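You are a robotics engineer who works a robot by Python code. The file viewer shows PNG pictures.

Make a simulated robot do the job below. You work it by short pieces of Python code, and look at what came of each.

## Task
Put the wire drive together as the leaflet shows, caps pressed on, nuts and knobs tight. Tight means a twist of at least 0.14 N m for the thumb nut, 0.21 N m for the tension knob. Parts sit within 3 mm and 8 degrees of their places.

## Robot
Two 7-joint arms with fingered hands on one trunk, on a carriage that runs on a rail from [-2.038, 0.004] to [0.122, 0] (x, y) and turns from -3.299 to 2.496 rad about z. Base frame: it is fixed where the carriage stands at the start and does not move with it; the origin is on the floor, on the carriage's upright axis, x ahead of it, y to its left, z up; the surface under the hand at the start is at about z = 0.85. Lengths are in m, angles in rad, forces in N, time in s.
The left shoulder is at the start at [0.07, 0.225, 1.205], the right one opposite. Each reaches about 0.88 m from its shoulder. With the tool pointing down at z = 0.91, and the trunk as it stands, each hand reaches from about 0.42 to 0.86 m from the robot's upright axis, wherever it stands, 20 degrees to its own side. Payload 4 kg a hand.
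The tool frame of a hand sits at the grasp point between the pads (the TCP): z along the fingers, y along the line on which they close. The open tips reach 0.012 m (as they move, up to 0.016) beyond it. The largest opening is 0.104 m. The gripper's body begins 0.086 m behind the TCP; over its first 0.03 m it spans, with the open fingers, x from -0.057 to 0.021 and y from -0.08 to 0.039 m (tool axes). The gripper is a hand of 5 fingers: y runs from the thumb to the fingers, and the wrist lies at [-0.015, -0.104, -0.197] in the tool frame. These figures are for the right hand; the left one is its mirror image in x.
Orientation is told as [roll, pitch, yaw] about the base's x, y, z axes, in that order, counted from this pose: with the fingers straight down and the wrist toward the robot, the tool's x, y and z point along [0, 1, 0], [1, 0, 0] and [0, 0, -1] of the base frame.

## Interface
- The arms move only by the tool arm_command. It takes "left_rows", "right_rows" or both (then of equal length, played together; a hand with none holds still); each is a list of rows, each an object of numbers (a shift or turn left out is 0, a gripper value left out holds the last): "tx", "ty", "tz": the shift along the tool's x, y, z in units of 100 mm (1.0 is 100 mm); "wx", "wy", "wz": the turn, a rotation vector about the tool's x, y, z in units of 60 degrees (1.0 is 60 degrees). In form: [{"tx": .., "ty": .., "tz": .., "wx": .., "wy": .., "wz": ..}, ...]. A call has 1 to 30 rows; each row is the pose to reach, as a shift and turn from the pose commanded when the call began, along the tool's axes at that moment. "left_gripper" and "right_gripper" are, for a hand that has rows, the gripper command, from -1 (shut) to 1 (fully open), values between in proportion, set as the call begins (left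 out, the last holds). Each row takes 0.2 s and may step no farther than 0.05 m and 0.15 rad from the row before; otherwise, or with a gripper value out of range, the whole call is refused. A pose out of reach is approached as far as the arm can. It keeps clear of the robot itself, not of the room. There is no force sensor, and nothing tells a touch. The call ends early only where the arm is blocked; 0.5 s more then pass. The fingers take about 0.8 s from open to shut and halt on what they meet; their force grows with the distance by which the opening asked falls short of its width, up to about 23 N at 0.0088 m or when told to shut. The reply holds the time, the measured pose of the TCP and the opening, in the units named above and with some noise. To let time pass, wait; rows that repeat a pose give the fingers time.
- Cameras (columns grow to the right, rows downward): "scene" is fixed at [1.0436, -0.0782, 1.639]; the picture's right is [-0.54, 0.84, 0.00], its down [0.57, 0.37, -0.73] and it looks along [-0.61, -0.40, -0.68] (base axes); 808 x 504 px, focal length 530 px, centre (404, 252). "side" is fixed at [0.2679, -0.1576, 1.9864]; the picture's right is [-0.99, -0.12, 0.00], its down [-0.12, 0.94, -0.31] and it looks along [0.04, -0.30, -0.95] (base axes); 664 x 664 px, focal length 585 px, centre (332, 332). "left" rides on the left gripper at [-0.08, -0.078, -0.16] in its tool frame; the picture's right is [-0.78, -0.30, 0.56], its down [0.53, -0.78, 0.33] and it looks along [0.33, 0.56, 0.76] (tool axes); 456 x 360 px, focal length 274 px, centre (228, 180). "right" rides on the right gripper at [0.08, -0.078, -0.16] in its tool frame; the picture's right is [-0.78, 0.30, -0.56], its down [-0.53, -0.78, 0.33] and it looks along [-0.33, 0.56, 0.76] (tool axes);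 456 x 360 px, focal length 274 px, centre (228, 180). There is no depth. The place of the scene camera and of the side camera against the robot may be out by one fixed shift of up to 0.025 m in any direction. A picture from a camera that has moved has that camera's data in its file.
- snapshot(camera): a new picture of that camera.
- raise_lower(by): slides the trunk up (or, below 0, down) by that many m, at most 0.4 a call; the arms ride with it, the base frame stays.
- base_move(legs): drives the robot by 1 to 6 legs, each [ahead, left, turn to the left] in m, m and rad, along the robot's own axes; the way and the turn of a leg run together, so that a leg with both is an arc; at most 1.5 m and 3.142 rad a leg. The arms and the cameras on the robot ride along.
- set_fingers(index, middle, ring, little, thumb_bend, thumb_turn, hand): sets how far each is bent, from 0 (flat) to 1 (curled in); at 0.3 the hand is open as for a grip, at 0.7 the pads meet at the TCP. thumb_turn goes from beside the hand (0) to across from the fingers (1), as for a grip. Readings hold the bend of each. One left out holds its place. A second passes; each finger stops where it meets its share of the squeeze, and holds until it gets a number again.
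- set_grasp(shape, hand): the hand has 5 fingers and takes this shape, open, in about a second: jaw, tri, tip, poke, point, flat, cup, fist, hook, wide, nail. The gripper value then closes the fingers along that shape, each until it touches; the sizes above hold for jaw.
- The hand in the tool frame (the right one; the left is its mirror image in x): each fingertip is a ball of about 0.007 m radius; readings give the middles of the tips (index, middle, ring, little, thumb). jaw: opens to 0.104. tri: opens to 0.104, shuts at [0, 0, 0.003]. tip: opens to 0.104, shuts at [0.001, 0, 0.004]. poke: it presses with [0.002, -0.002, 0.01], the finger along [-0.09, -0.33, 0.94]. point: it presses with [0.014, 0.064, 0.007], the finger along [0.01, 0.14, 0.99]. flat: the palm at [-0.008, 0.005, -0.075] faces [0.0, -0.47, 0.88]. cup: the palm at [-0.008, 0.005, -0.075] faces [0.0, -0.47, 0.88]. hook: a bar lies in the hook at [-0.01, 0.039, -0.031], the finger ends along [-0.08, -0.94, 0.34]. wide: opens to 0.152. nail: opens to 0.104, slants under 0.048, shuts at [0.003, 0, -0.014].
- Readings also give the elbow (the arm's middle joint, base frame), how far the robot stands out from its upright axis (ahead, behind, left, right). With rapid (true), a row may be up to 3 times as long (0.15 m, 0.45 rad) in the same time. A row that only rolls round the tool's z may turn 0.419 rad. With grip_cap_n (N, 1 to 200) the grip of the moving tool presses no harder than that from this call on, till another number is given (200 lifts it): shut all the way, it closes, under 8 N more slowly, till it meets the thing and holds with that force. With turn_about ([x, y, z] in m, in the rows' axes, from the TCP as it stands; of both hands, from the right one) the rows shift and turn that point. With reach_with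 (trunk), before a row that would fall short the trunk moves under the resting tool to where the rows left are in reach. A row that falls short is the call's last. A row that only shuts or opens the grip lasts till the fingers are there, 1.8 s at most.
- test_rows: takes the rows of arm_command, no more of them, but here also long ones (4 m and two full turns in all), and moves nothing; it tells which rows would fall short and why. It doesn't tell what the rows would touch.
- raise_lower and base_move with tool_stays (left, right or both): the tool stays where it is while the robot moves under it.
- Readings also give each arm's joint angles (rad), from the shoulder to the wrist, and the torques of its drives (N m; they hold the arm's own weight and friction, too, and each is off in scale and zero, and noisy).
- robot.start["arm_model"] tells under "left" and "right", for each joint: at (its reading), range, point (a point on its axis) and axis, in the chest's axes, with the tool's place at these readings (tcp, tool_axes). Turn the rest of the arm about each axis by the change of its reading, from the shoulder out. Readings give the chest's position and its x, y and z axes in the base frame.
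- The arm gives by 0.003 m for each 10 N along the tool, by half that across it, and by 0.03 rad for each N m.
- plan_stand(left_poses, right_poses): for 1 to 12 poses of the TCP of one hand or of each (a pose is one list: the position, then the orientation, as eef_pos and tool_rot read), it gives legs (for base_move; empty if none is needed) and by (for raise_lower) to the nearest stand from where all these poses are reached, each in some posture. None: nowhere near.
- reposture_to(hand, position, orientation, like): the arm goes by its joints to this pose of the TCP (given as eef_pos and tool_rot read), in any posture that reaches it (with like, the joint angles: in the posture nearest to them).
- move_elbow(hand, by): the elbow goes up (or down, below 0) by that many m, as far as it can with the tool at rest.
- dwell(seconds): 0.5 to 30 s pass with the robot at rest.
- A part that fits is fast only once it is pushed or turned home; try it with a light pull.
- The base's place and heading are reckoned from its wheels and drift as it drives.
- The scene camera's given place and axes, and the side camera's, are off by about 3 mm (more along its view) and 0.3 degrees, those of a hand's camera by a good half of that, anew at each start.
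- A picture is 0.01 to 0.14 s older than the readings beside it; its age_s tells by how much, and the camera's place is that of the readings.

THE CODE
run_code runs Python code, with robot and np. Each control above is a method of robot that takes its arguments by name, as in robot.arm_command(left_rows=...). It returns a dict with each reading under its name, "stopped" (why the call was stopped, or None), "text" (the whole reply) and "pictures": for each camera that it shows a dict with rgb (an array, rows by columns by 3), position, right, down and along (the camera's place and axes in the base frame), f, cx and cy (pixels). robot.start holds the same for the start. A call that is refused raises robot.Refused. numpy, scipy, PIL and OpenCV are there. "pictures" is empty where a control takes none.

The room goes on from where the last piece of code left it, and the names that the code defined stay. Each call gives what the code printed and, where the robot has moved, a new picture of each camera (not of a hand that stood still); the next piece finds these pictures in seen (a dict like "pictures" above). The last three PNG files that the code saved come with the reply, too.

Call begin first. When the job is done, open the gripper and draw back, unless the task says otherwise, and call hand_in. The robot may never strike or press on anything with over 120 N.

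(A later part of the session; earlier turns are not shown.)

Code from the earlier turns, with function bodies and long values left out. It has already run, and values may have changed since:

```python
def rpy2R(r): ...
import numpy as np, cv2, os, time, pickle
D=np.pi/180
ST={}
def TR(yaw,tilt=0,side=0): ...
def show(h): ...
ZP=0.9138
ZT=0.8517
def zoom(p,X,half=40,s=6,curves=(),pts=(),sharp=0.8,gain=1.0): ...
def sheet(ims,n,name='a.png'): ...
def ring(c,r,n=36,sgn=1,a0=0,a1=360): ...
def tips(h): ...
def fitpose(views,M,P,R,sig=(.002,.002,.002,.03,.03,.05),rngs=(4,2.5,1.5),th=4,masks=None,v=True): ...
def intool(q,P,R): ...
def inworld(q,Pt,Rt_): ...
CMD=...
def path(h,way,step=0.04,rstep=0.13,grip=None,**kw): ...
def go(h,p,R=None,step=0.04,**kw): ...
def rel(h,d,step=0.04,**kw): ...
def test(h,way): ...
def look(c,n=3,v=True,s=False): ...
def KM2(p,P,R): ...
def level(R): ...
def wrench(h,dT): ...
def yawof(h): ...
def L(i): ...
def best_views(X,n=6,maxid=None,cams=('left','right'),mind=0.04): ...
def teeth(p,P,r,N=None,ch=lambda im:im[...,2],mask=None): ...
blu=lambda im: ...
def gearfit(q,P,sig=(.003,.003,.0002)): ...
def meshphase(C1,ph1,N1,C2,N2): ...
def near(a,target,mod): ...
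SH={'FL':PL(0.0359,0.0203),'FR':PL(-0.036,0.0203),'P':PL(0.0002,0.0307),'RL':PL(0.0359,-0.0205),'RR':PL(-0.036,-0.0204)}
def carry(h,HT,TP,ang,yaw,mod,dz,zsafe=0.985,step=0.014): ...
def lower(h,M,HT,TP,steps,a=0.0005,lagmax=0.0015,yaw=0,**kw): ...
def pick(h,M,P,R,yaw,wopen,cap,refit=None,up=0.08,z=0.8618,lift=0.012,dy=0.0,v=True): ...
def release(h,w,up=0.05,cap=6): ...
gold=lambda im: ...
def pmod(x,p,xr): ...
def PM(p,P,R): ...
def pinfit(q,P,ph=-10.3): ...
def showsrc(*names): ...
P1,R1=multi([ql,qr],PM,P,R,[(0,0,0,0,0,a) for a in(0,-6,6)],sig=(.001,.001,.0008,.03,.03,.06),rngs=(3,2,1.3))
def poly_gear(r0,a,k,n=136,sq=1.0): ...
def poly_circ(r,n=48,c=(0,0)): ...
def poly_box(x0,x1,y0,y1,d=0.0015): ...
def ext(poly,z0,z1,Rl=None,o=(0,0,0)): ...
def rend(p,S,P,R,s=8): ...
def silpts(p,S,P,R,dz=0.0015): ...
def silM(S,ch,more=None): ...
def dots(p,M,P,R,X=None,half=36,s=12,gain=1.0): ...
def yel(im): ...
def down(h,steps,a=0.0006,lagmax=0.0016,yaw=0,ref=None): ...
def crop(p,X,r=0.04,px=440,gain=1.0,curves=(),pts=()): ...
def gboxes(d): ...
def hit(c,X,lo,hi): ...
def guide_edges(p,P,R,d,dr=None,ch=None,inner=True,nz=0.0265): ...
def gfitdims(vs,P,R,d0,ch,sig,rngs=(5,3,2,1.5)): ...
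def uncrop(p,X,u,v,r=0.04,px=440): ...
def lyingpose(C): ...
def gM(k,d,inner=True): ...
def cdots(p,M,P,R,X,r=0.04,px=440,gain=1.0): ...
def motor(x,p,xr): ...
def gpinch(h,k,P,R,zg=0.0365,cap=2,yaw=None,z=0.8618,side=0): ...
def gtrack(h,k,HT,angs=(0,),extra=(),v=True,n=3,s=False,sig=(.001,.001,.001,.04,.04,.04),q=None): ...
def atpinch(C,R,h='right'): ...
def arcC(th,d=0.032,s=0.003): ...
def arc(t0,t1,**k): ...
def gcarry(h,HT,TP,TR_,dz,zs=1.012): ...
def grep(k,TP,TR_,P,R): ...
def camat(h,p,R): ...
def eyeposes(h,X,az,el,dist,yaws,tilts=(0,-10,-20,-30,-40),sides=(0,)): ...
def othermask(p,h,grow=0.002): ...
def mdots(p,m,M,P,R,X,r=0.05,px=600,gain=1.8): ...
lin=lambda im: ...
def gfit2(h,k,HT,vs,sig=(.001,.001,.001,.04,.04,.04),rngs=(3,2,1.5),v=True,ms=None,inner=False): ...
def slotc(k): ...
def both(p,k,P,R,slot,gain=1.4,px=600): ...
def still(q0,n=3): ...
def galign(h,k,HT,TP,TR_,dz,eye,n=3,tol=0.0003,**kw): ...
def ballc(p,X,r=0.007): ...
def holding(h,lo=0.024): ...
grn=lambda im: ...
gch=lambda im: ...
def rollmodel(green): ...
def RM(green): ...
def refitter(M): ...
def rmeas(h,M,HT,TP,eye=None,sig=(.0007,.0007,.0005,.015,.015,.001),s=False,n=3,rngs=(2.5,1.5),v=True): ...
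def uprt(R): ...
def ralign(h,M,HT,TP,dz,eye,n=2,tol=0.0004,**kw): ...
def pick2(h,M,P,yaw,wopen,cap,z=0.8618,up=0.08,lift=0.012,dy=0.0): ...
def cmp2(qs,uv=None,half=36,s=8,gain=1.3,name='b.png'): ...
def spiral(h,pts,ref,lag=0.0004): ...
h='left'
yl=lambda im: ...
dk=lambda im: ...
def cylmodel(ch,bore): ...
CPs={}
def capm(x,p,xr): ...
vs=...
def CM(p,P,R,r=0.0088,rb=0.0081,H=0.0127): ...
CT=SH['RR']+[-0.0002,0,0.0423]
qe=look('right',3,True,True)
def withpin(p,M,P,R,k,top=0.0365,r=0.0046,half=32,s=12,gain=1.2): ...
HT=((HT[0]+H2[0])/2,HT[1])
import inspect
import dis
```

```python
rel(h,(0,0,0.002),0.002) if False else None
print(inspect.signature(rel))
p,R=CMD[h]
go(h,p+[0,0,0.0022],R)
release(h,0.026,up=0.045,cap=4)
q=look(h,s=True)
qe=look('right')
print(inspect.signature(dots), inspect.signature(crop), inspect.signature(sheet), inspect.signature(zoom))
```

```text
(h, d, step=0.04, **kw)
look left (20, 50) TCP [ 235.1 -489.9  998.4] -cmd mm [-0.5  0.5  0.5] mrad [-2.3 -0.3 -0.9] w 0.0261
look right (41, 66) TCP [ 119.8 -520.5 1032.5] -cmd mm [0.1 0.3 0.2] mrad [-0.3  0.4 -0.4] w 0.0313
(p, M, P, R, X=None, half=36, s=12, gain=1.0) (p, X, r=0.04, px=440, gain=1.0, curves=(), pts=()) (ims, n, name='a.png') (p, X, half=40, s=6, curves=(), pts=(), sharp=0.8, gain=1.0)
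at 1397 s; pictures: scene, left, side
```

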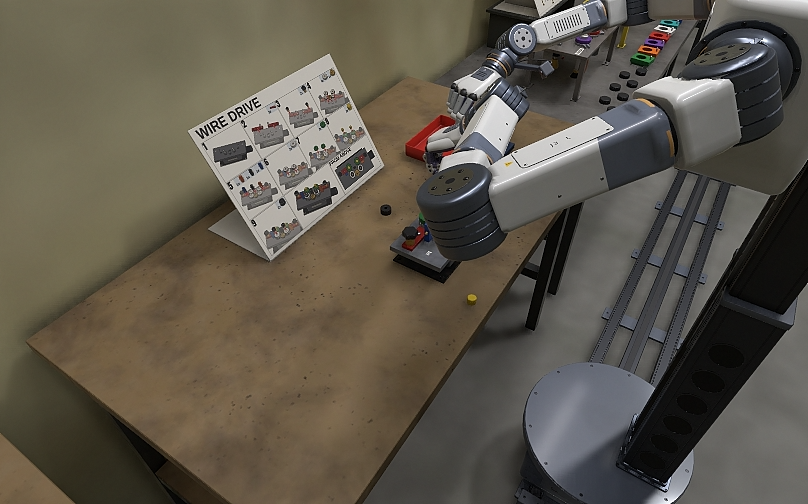

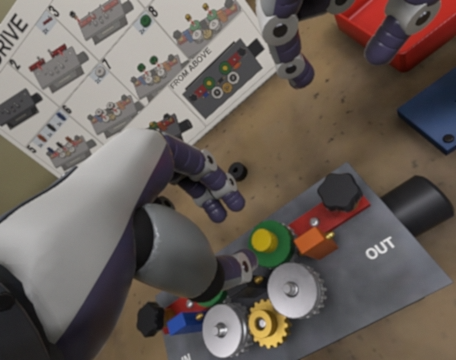

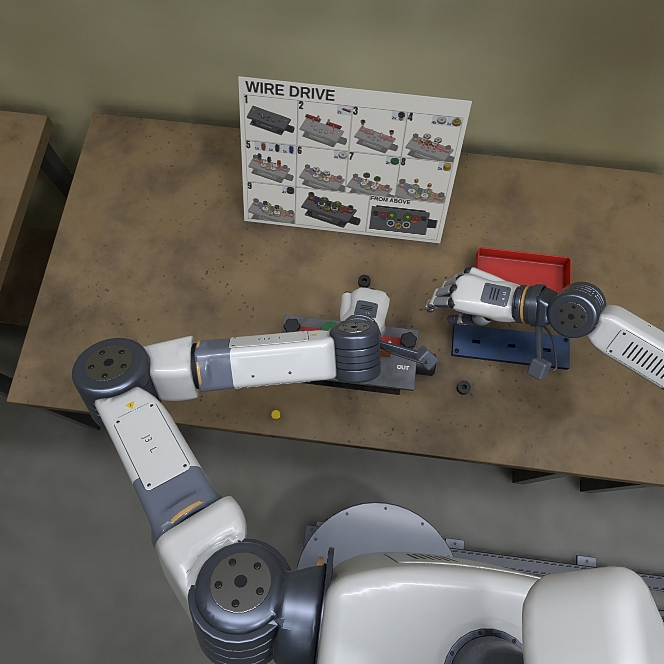

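```python
def capfit(T,vs,name='a.png',P0=None):
    P,R=fitpose(vs,CM,(T if P0 is None else P0).copy(),np.eye(3),sig=(0.001,0.001,0.002,0.02,0.02,0.001),rngs=(3,2,1.5),masks=None,v=False)
    print('cap-target',np.round((P-T)*1000,2),'tilt',np.round(R[:2,2]/D,1),'top over plate',round((P[2]-ZP)*1000,2))
    sheet([dots(v,CM,P,R,half=22,s=16) for v in vs]+[zoom(v,P,half=22,s=16) for v in vs],len(vs),name)
    return P,R
print(type(q), q.keys() if isinstance(q,dict) else None)
vl=still(q); vr=still(qe)
P,R=capfit(CT,[vl,vr])
```

```text
<class 'dict'> dict_keys(['position', 'right', 'down', 'along', 'f', 'cx', 'cy', 'age_s', 'rgb', 'tp', 'tR', 'tips', 'cam', 'id', 'c', 'nf', 'tR_true', 'tp_true'])
cap-target [-0.79  0.06  1.06] tilt [-0.1 -0.6] top over plate 43.36
at 1397 s; pictures: a.png
```

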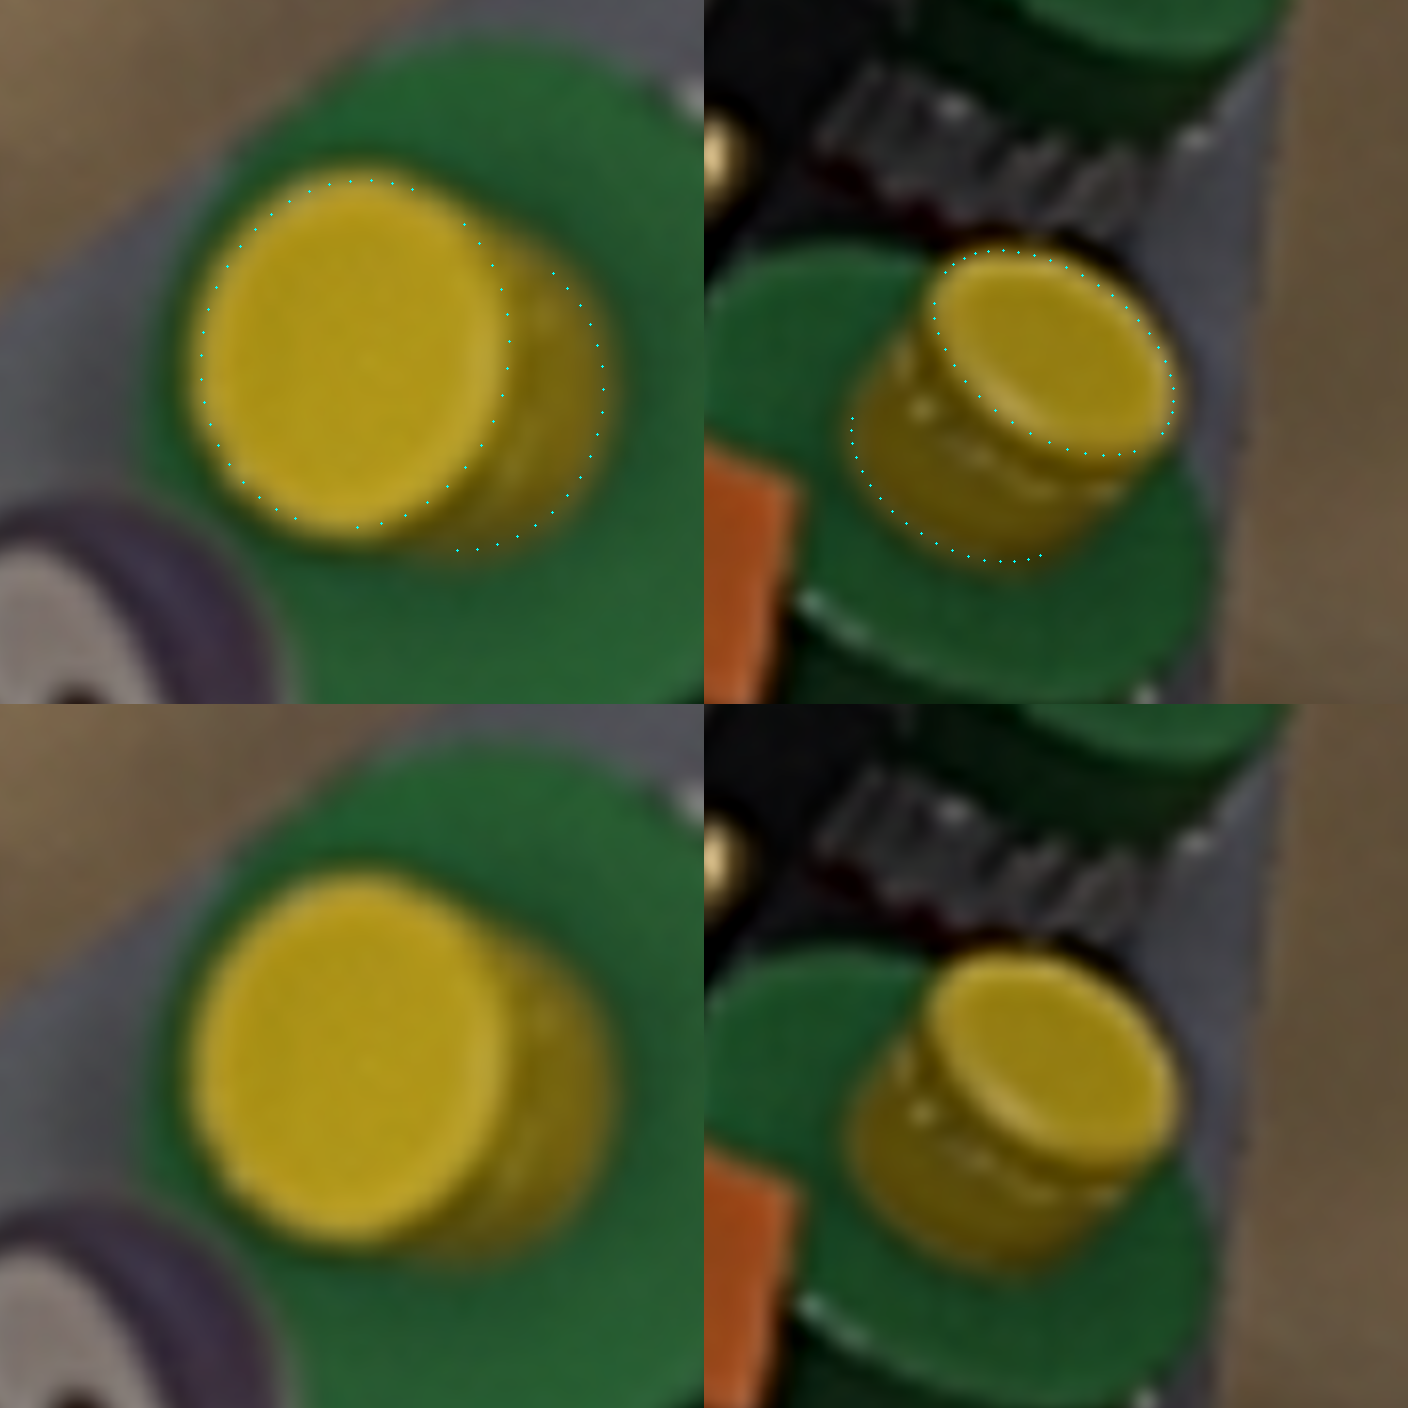

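```python
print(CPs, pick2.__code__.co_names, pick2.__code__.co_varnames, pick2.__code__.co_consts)
h='left'
xy=np.array(CPs['c2'][:2])
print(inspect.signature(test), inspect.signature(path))
p,R=CMD[h]
go(h,[p[0],p[1],1.01],R)
go(h,[xy[0],xy[1],0.99],TR(-110,0))
go(h,[xy[0],xy[1],0.91],TR(-110,0))
q=look(h,s=True)
print(ST['left_joint angles'])
v=still(q)
P,R=fitpose([v],CM,np.r_[xy,ZT+0.0127],np.eye(3),sig=(0.003,0.003,0.0002,0.002,0.002,0.001))
print(P)
sheet([dots(v,CM,P,R,half=22,s=16)],1)
```

```text
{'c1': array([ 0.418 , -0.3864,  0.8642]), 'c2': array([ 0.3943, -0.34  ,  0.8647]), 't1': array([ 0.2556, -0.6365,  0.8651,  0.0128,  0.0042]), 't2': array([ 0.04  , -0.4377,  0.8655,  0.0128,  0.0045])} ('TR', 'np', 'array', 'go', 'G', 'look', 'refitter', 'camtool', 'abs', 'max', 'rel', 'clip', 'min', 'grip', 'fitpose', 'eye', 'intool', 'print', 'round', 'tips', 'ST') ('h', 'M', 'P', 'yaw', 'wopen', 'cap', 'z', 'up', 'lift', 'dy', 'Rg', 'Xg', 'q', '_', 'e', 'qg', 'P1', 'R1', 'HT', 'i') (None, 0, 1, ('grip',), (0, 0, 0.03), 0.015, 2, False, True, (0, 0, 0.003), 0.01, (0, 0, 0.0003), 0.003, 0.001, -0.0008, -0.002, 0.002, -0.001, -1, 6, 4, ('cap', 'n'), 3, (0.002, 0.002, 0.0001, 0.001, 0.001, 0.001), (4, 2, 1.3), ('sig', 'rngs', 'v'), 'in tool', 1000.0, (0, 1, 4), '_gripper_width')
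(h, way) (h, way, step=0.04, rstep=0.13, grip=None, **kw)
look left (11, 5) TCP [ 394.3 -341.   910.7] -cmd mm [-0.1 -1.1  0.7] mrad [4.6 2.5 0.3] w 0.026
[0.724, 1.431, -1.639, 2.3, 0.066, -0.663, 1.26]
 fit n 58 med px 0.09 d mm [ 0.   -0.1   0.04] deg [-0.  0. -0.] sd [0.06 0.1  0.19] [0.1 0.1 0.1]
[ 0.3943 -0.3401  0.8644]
at 1400 s; pictures: scene, left, side, a.png
```

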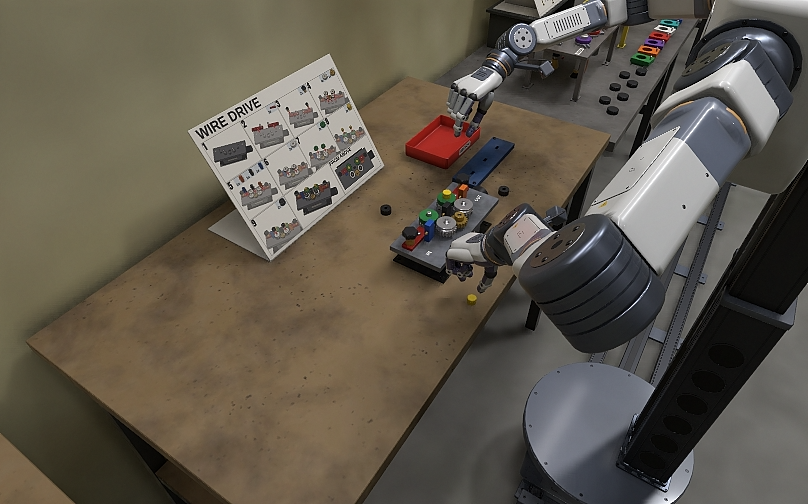

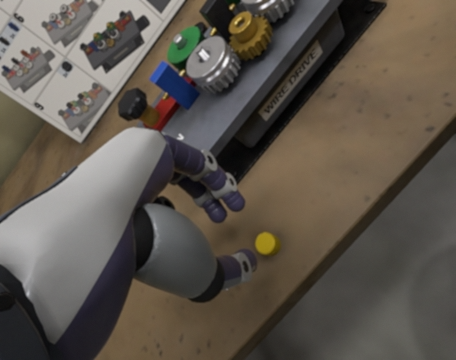

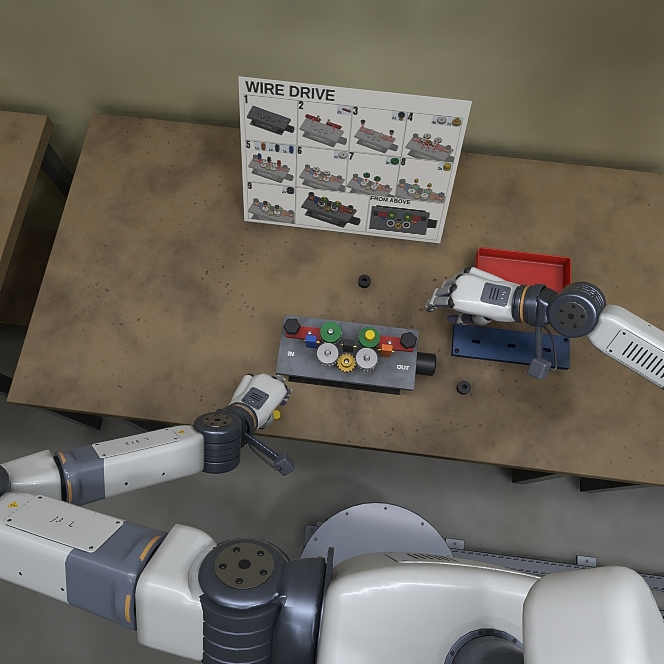

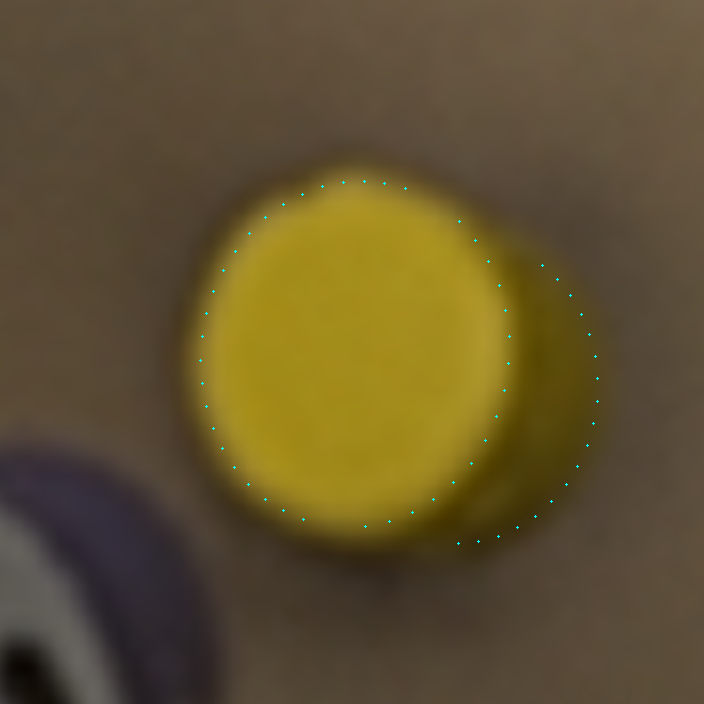

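```python
qg,q,HT=pick2(h,CM,np.r_[P[:2],ZT+0.0127],-110,0.026,4,z=0.8626,up=0.12,dy=0.0015)
print(ST['left_gripper_width'], HT[0], ST['left_joint angles'])
holding(h,0.005)
```

```text
look left (10, 13) TCP [ 394.8 -338.3  862.4] -cmd mm [0.  0.3 0.1] mrad [-1.7  0.4 -0.3] w 0.0261
in tool [-0.4  2.1 -2.3] [[-8.9, 13.1, 4.7], [9.2, 11.9, 3.7], [0.1, -13.2, 3.1]] 0.0097
0.0097 [-0.0004  0.0021 -0.0023] [0.754, 1.367, -1.754, 2.224, -0.082, -0.653, 1.384]
at 1407 s; pictures: scene, left, side
```

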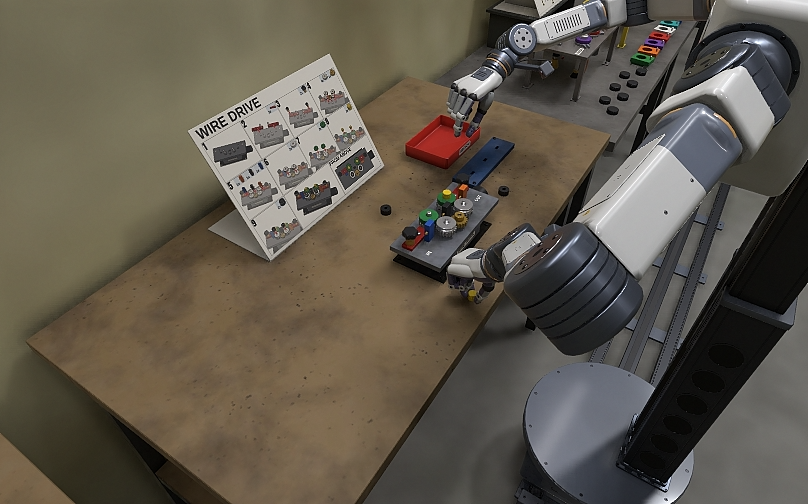

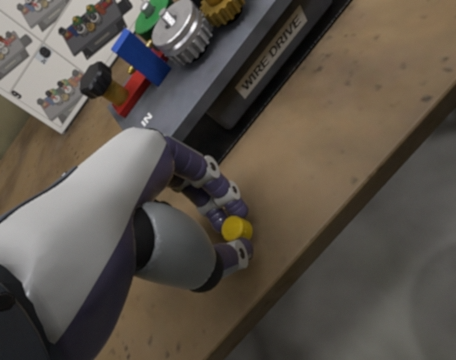

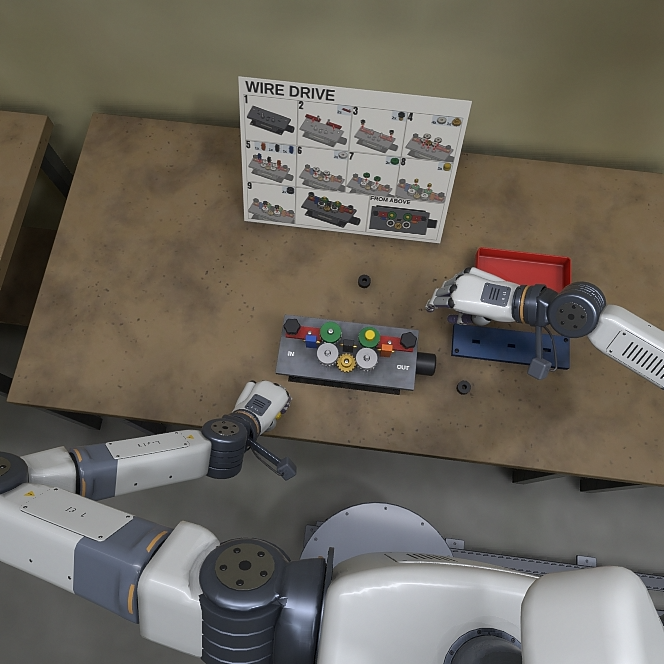

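```python
print(ST['left_eef_pos'], tips(h) if callable(tips) else None)
q=look(h,s=True)
v=still(q)
P0,R0=inworld(q,HT) if False else (None,None)
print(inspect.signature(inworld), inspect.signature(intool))
TP=np.r_[P[:2],ZT+0.0127]
vs,P1,R1,H=rmeas(h,CM,HT,TP,sig=(0.001,0.001,0.0007,0.08,0.08,0.001))
sheet([dots(vs[0],CM,P1,R1,half=24,s=16),zoom(vs[0],P1,half=24,s=16)],2)
```

```text
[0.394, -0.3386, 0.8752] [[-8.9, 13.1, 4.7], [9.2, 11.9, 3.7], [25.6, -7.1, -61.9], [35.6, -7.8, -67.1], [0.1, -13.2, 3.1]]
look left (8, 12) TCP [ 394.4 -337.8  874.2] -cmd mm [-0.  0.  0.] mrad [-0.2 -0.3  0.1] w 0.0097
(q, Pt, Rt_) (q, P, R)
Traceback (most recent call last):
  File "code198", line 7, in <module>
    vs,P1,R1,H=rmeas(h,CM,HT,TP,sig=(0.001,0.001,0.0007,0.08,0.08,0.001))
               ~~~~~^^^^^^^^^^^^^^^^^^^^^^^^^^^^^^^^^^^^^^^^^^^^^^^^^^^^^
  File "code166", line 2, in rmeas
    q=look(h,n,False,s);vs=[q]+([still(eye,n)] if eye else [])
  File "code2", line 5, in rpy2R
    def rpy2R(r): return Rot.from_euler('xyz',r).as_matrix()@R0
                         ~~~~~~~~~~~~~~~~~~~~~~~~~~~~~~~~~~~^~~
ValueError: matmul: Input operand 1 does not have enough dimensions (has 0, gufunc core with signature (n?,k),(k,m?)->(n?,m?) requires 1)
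at 1407 s; pictures: none, as the robot has not moved
```

```python
R0=np.array([[0,1,0],[1,0,0],[0,0,-1.]])
import types
def gl(name):
    out=[]
    def walk(c):
        for i in dis.get_instructions(c):
            if i.opname=='LOAD_GLOBAL' and i.argval==name: return True
        return any(walk(k) for k in c.co_consts if isinstance(k,types.CodeType))
    for n,f in list(globals().items()):
        if isinstance(f,types.FunctionType) and f.__code__.co_filename.startswith('code'):
            if walk(f.__code__): out.append(n)
    return out
for nm in ['P0','R0','P','R','p','q','v','r','n','xy','vl','vr','TP','H','P1','R1','vs','h']: print(nm,gl(nm))
print(np.round(TR(-110,0),3), np.round(rpy2R(ST['left_tool_rot']),3))
vs,P1,R1,H=rmeas(h,CM,HT,TP,sig=(0.001,0.001,0.0007,0.08,0.08,0.001))
sheet([dots(vs[0],CM,P1,R1,half=24,s=16),zoom(vs[0],P1,half=24,s=16)],2)
```

```text
P0 []
R0 ['rpy2R', 'R2rpy', 'yawrange']
P []
R []
p []
q []
v []
r []
n []
xy []
vl []
vr []
TP []
H []
P1 []
R1 []
vs []
h ['arc']
[[ 0.94  -0.342  0.   ]
 [-0.342 -0.94   0.   ]
 [ 0.     0.    -1.   ]] [[ 0.94  -0.341  0.002]
 [-0.341 -0.94   0.   ]
 [ 0.002 -0.001 -1.   ]]
part-target [-1.07  0.43 12.16] tilt [ 2.2 -4.1] in tool [-0.4  2.1 -2.3] tcp-cmd [-0.1  0.   0. ] n 17 med 0.03 (8, 11)
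at 1407 s; pictures: a.png
```

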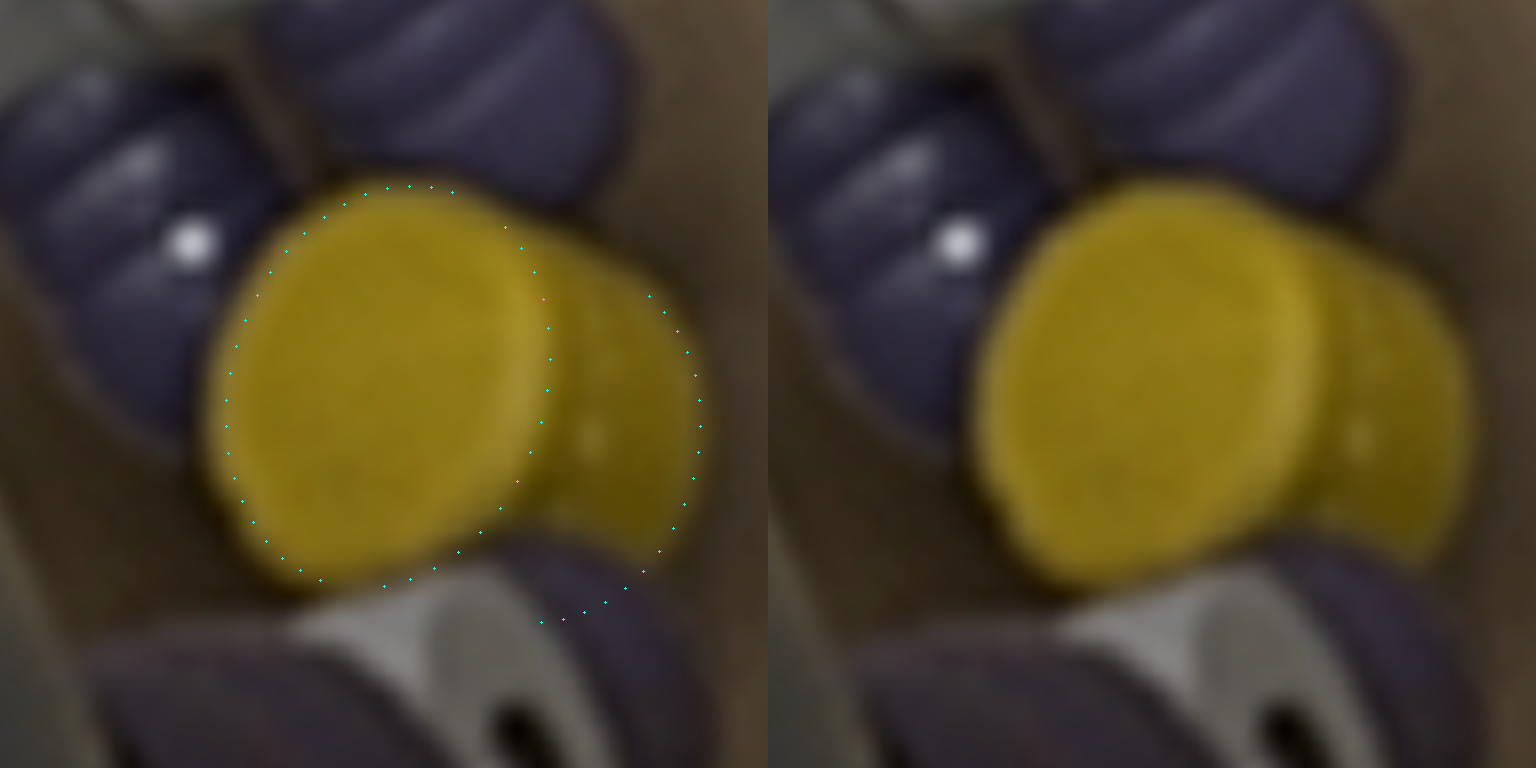

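```python
p,R=CMD[h]
go(h,[p[0],p[1],0.8630],R,step=0.004)
release(h,0.026,up=0.03,cap=4)
q=look(h,s=True); v=still(q)
P,R=fitpose([v],CM,np.r_[P[:2],ZT+0.0127],np.eye(3),sig=(0.003,0.003,0.0002,0.002,0.002,0.001))
print(P)
qg,q,HT=pick2(h,CM,np.r_[P[:2],ZT+0.0127],-110,0.024,4,z=0.8630,up=0.035,dy=0.0015)
TP=np.r_[P[:2],ZT+0.0127]
vs,P1,R1,H=rmeas(h,CM,HT,TP,sig=(0.001,0.001,0.0007,0.08,0.08,0.001))
sheet([dots(vs[0],CM,P1,R1,half=24,s=16),zoom(vs[0],P1,half=24,s=16)],2)
```

```text
look left (11, 5) TCP [ 395.1 -337.8  891.4] -cmd mm [ 0.7  0.  -1.6] mrad [-7.  -3.1 -0.8] w 0.0273
 fit n 58 med px 0.16 d mm [-2.02  0.58  0.22] deg [-0.  0. -0.] sd [0.06 0.11 0.19] [0.1 0.1 0.1]
[ 0.3923 -0.3395  0.8646]
look left (10, 12) TCP [ 392.7 -338.2  863.6] -cmd mm [-0.2 -0.1  0.9] mrad [-0.8  0.7 -0.8] w 0.0237
in tool [-0.4  2.3 -1.5] [[-8.9, 13.3, 3.2], [8.4, 13.0, 3.9], [0.0, -13.3, 2.6]] 0.0098
part-target [-0.64 -0.67 12.42] tilt [ 1.6 -2.8] in tool [-0.1  1.7 -1.4] tcp-cmd [0.  0.  0.1] n 17 med 0.03 (9, 11)
at 1418 s; pictures: scene, side, a.png
```

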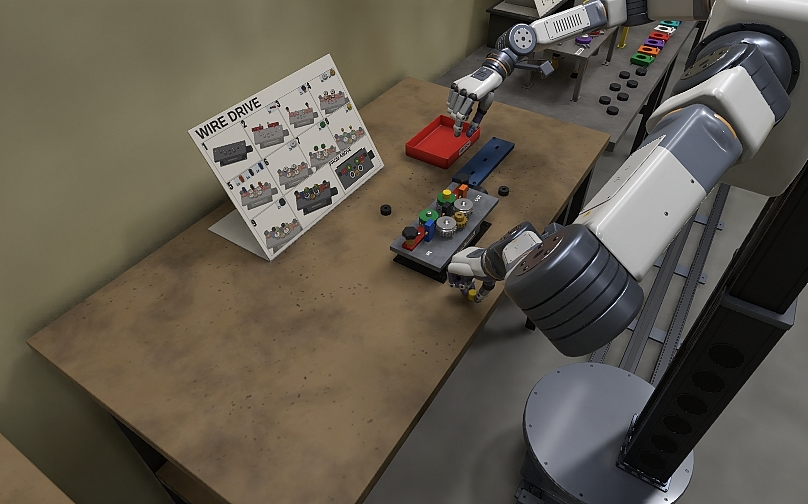

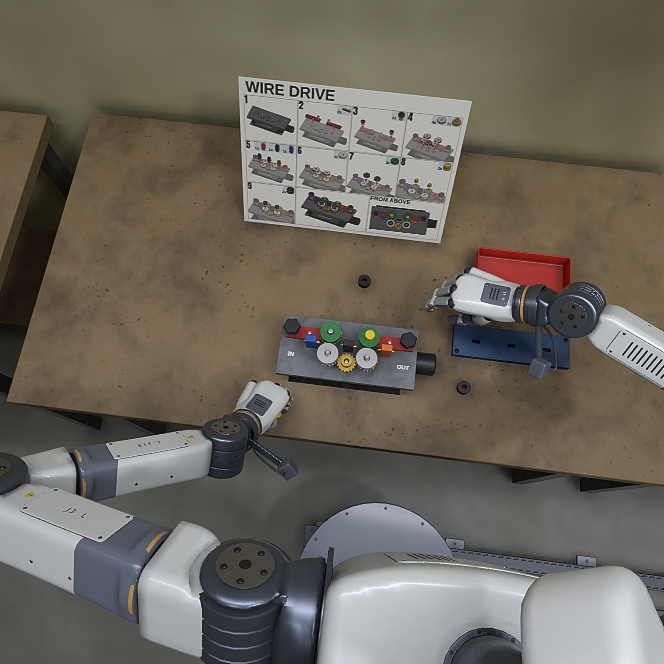

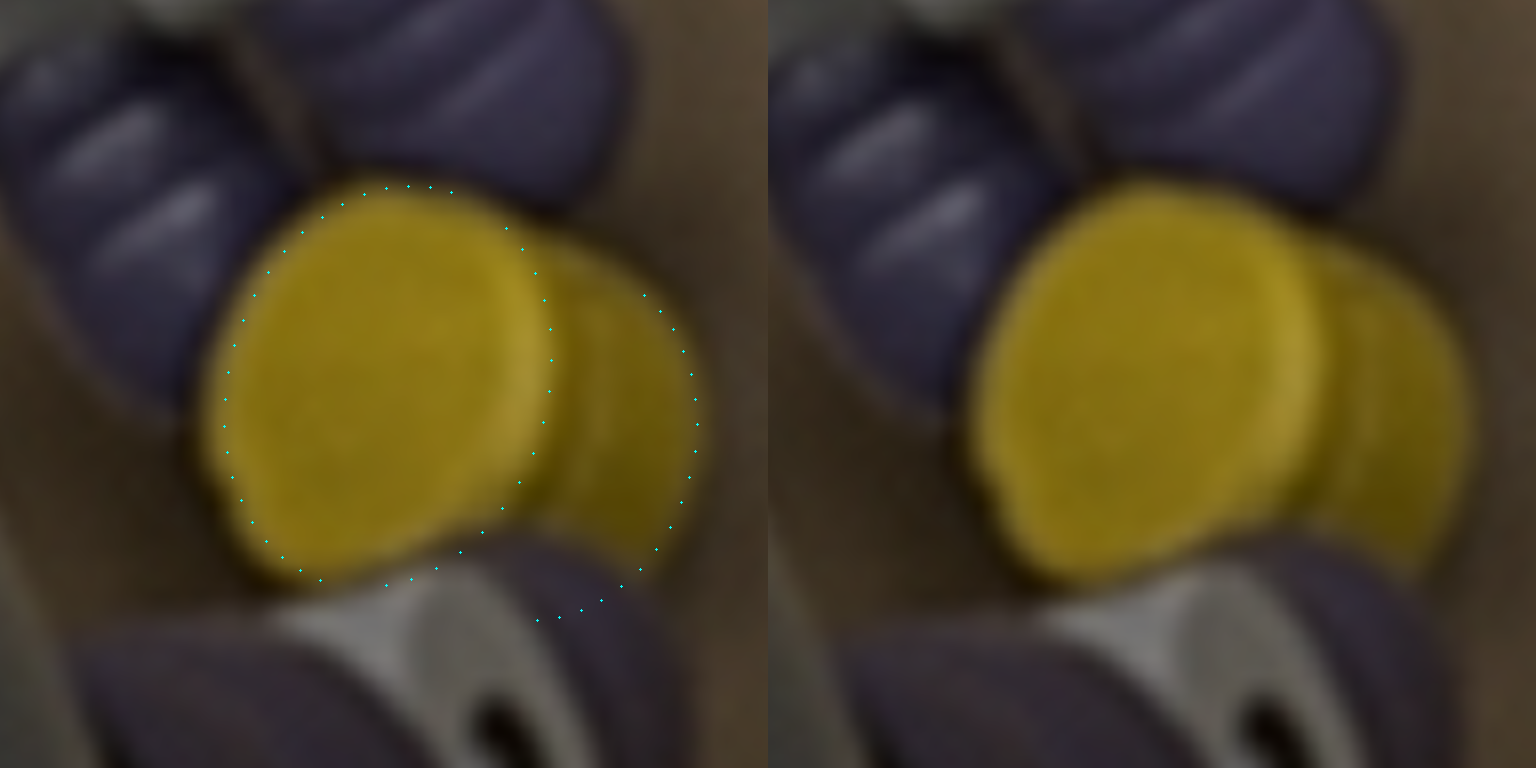

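```python
CT1=CT.copy()
CT2=SH['RL']+np.array([0,-0.0004,0.0423])
p,R=CMD[h]
go(h,[p[0],p[1],0.93],R,step=0.01); holding(h,0.005)
go('right',[0.17,-0.52,1.03],TR(-12,-24))
carry(h,HT,CT2,0,-95,0,0.016,zsafe=0.985)
holding(h,0.005)
qe=look('right',s=True)
vs,P1,R1,H=rmeas(h,CM,HT,CT2,eye=qe,sig=(0.001,0.001,0.001,0.05,0.05,0.001))
sheet([dots(v,CM,P1,R1,half=26,s=14) for v in vs]+[zoom(v,P1-[0,0,0.008],half=26,s=14) for v in vs],2)
print(ST['left_joint angles'])
```

```text
look right (36, 56) TCP [ 171.7 -519.8 1029.1] -cmd mm [ 1.7  0.2 -0.9] mrad [-3.  -1.1  0.7] w 0.0313
part-target [-0.67  1.34 15.95] tilt [ 1.6 -1.8] in tool [-0.3  1.6 -1. ] tcp-cmd [-0.9  0.6  0.4] n 50 med 0.15 (25, 39)
[1.058, 0.99, -1.536, 2.131, 0.487, -1.138, 1.29]
at 1425 s; pictures: scene, right, left, side, a.png
```

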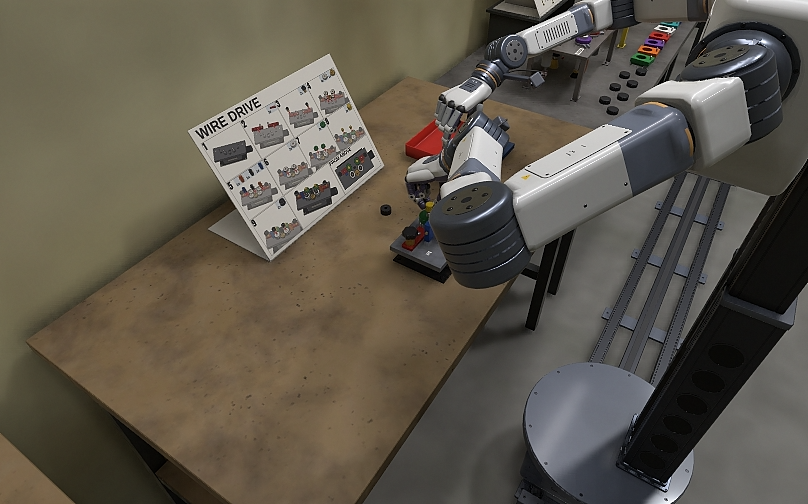

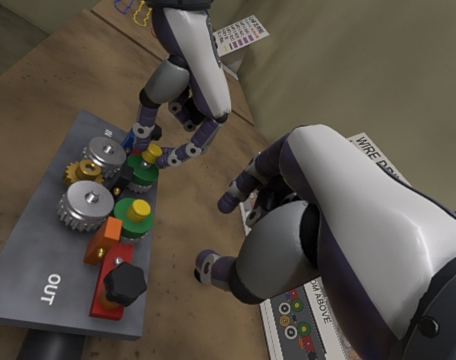

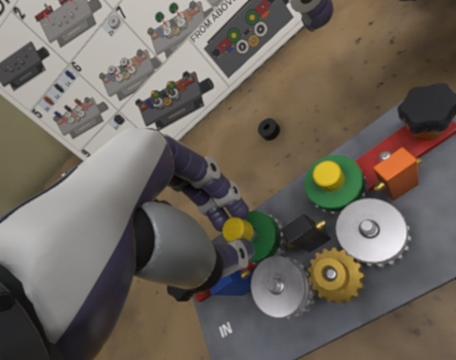

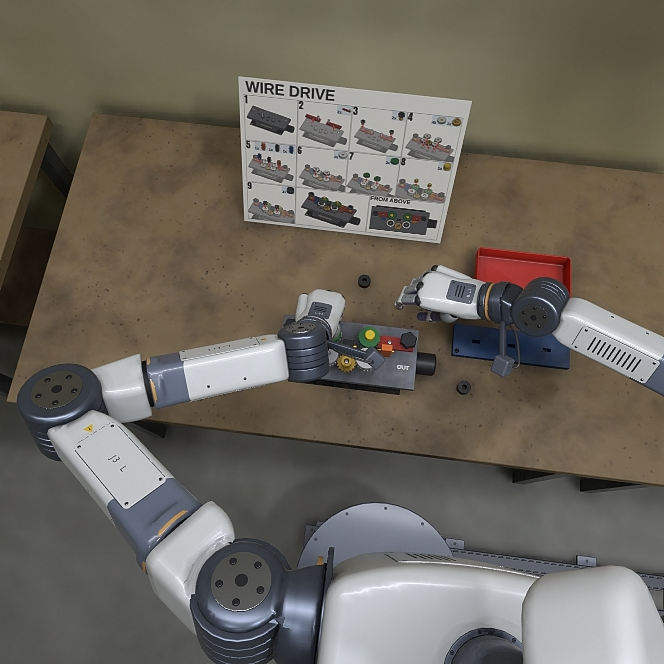

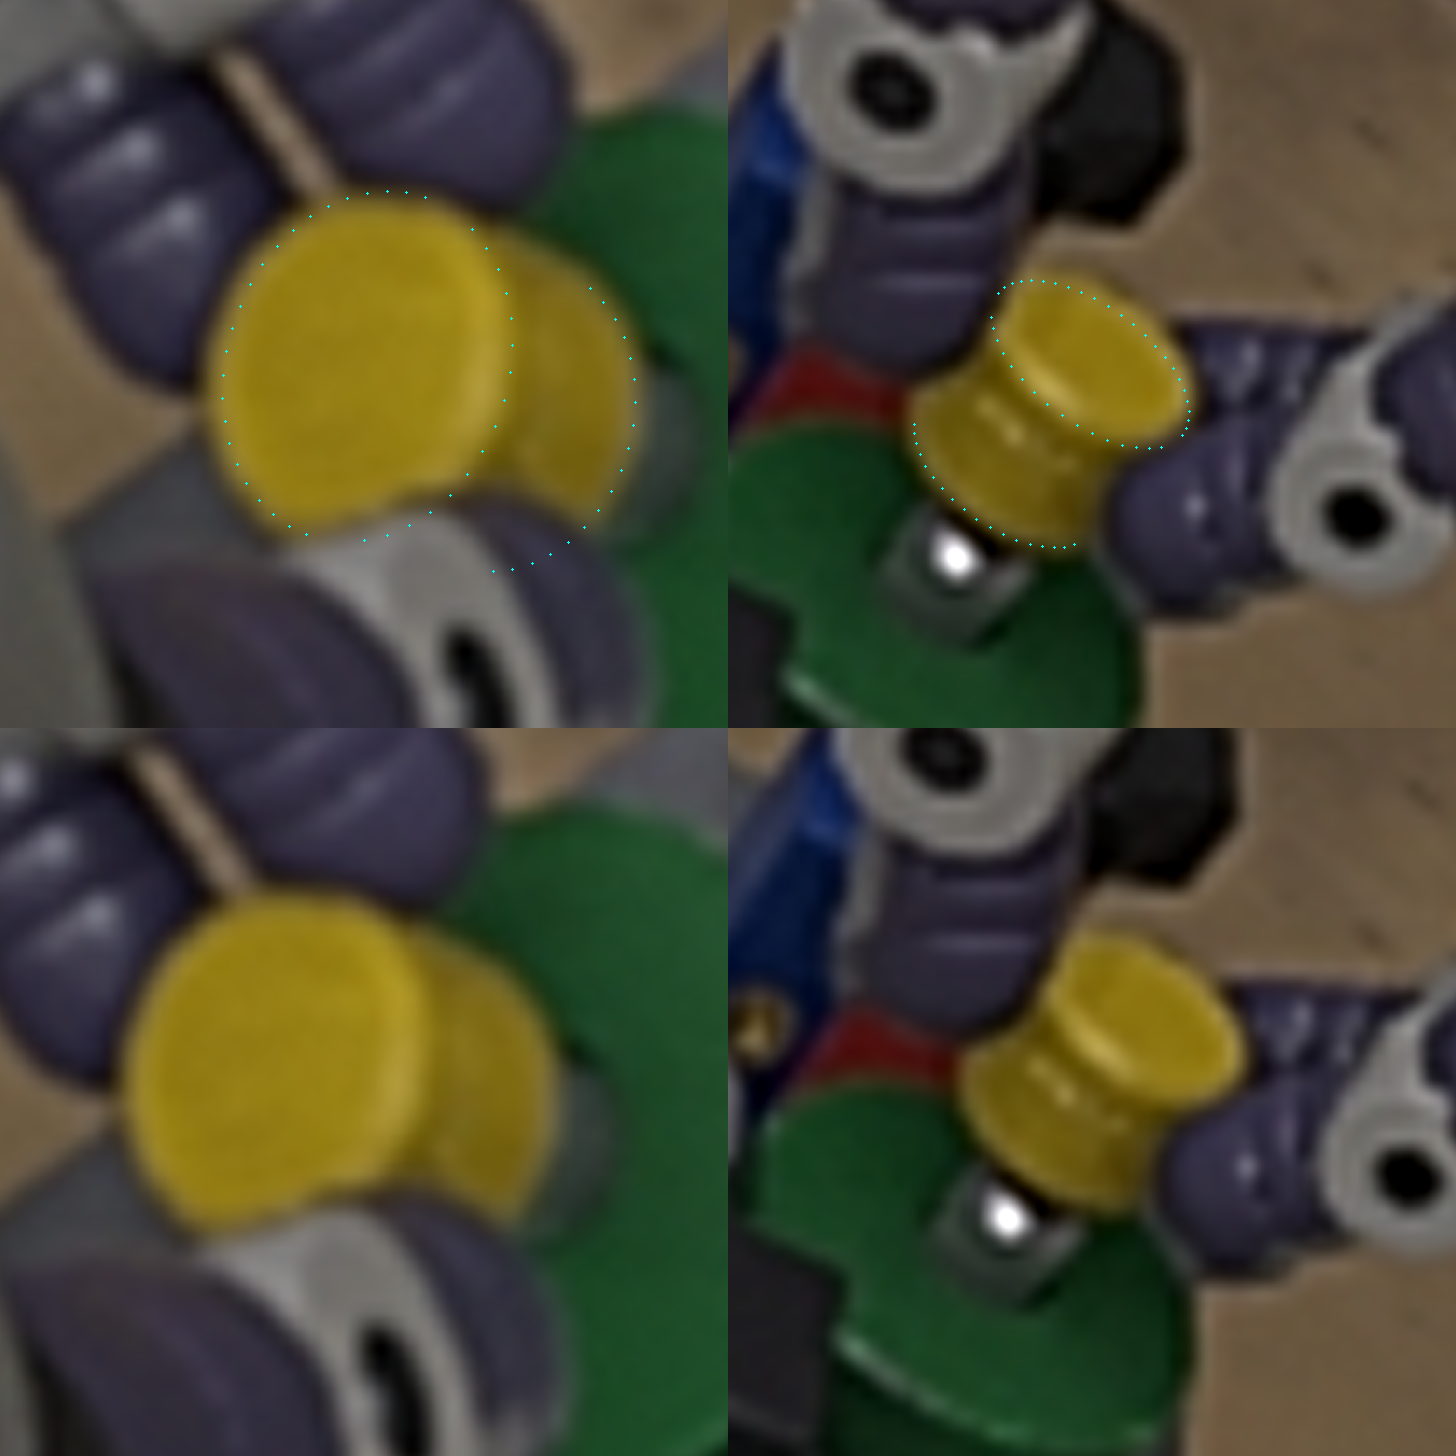

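```python
HT=H
rel(h,(0.0002,-0.0015,-0.006),0.004)
vs,P1,R1,H=rmeas(h,CM,HT,CT2,eye=qe,sig=(0.001,0.001,0.001,0.05,0.05,0.001),s=True)
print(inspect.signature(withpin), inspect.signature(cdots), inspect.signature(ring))
def pinview(v,Ppin,P1,R1,half=24,s=15):
    a=np.linspace(0,2*np.pi,40)
    c1=Ppin+np.c_[0.004*np.cos(a),0.004*np.sin(a),0*a+0.0297]
    c2=P1+(R1@np.c_[0.0081*np.cos(a),0.0081*np.sin(a),0*a-0.0127].T).T
    c3=Ppin+np.c_[0.004*np.cos(a),0.004*np.sin(a),0*a+0.0365]
    return zoom(v,Ppin+[0,0,0.04],half=half,s=s,pts=np.r_[c1,c2])
try:
    sheet([pinview(v,np.r_[CT2[:2],ZP],P1,R1) for v in vs],2)
except Exception as e: print(e)
```

```text
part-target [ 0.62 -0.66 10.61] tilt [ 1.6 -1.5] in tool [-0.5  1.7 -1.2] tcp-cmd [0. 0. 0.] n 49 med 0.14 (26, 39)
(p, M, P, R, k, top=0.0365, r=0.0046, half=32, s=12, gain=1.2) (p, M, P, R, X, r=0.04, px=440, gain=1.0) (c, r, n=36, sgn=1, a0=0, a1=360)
at 1426 s; pictures: scene, left, side, a.png
```

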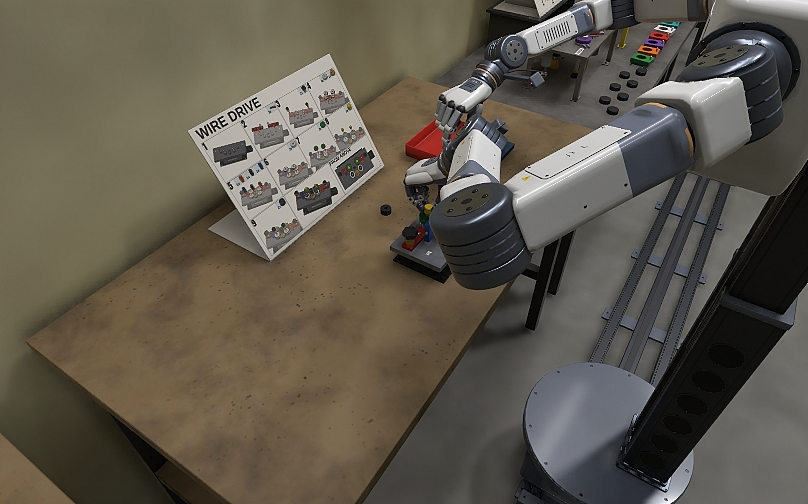

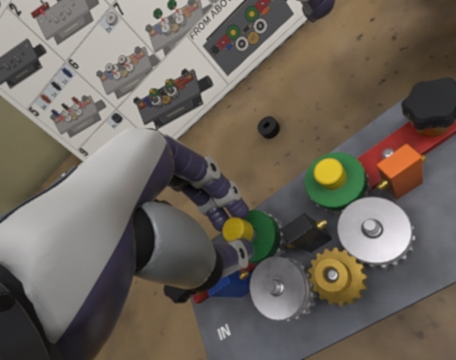

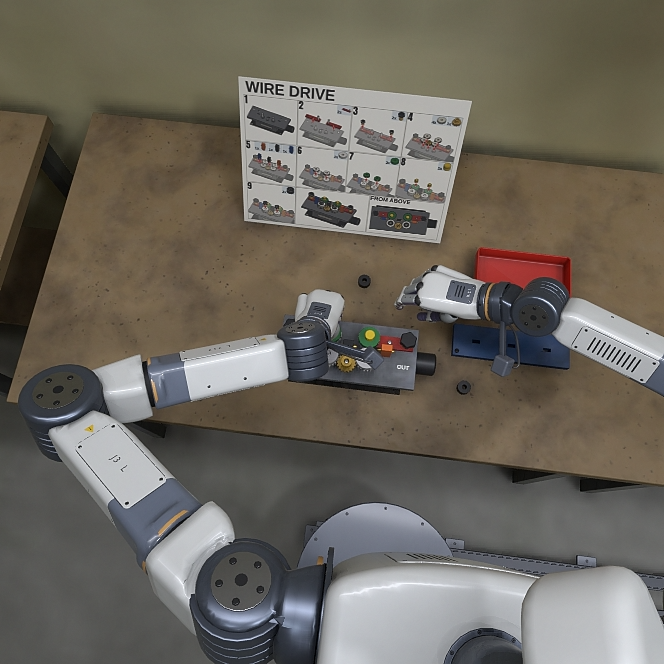

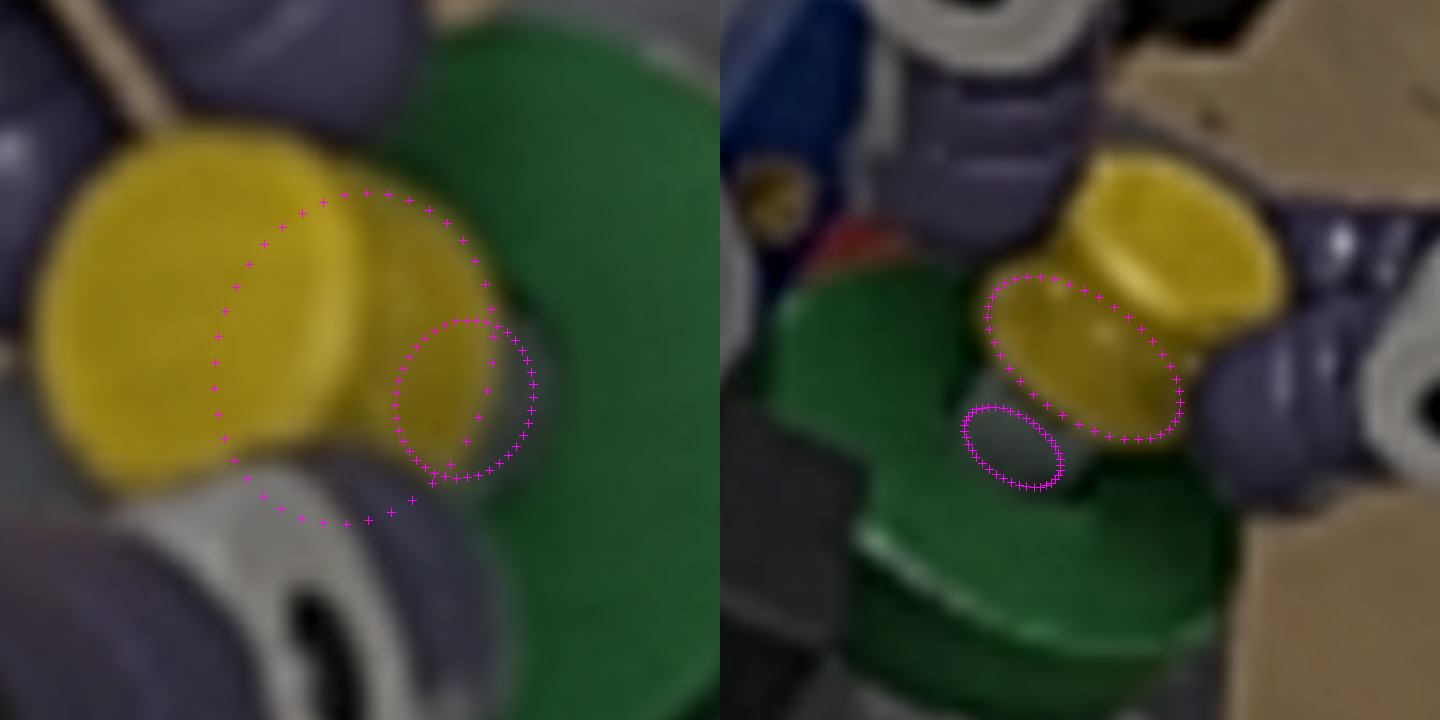

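```python
HT=H
rel(h,(-0.0004,0.0002,0),0.004)
down(h,[-0.002,-0.0015,-0.0015,-0.0015,-0.0015,-0.001],lagmax=0.0016,ref=(HT,CT2))
vs,P1,R1,H=rmeas(h,CM,HT,CT2,eye=qe,sig=(0.001,0.001,0.001,0.05,0.05,0.001))
sheet([pinview(v,np.r_[CT2[:2],ZP],P1,R1) for v in vs],2)
```

```text
tcp-cmd [-0.8 -0.1 -0.1] part-target [-0.6 -0.5  8.5] (25, 39) 0.0085
tcp-cmd [-0.8  0.1 -0.8] part-target [-0.6 -0.4  6.3] (23, 37) 0.0085
tcp-cmd [-0.4  0.6 -0.3] part-target [-0.1  0.1  5.3] (24, 37) 0.0085
tcp-cmd [-1.2  0.3 -0.4] part-target [-1.  -0.2  3.8] (24, 36) 0.0085
tcp-cmd [-0.5  0.8 -0.9] part-target [-0.2  0.3  1.7] (24, 36) 0.0085
tcp-cmd [-0.3  0.3 -0.6] part-target [-0.1 -0.2  1. ] (23, 36) 0.0085
part-target [-0.19  0.03  1.25] tilt [ 2.5 -2.1] in tool [-0.6  1.4 -1.5] tcp-cmd [-0.3  0.2 -0.6] n 52 med 0.11 (24, 36)
at 1430 s; pictures: scene, left, side, a.png
```

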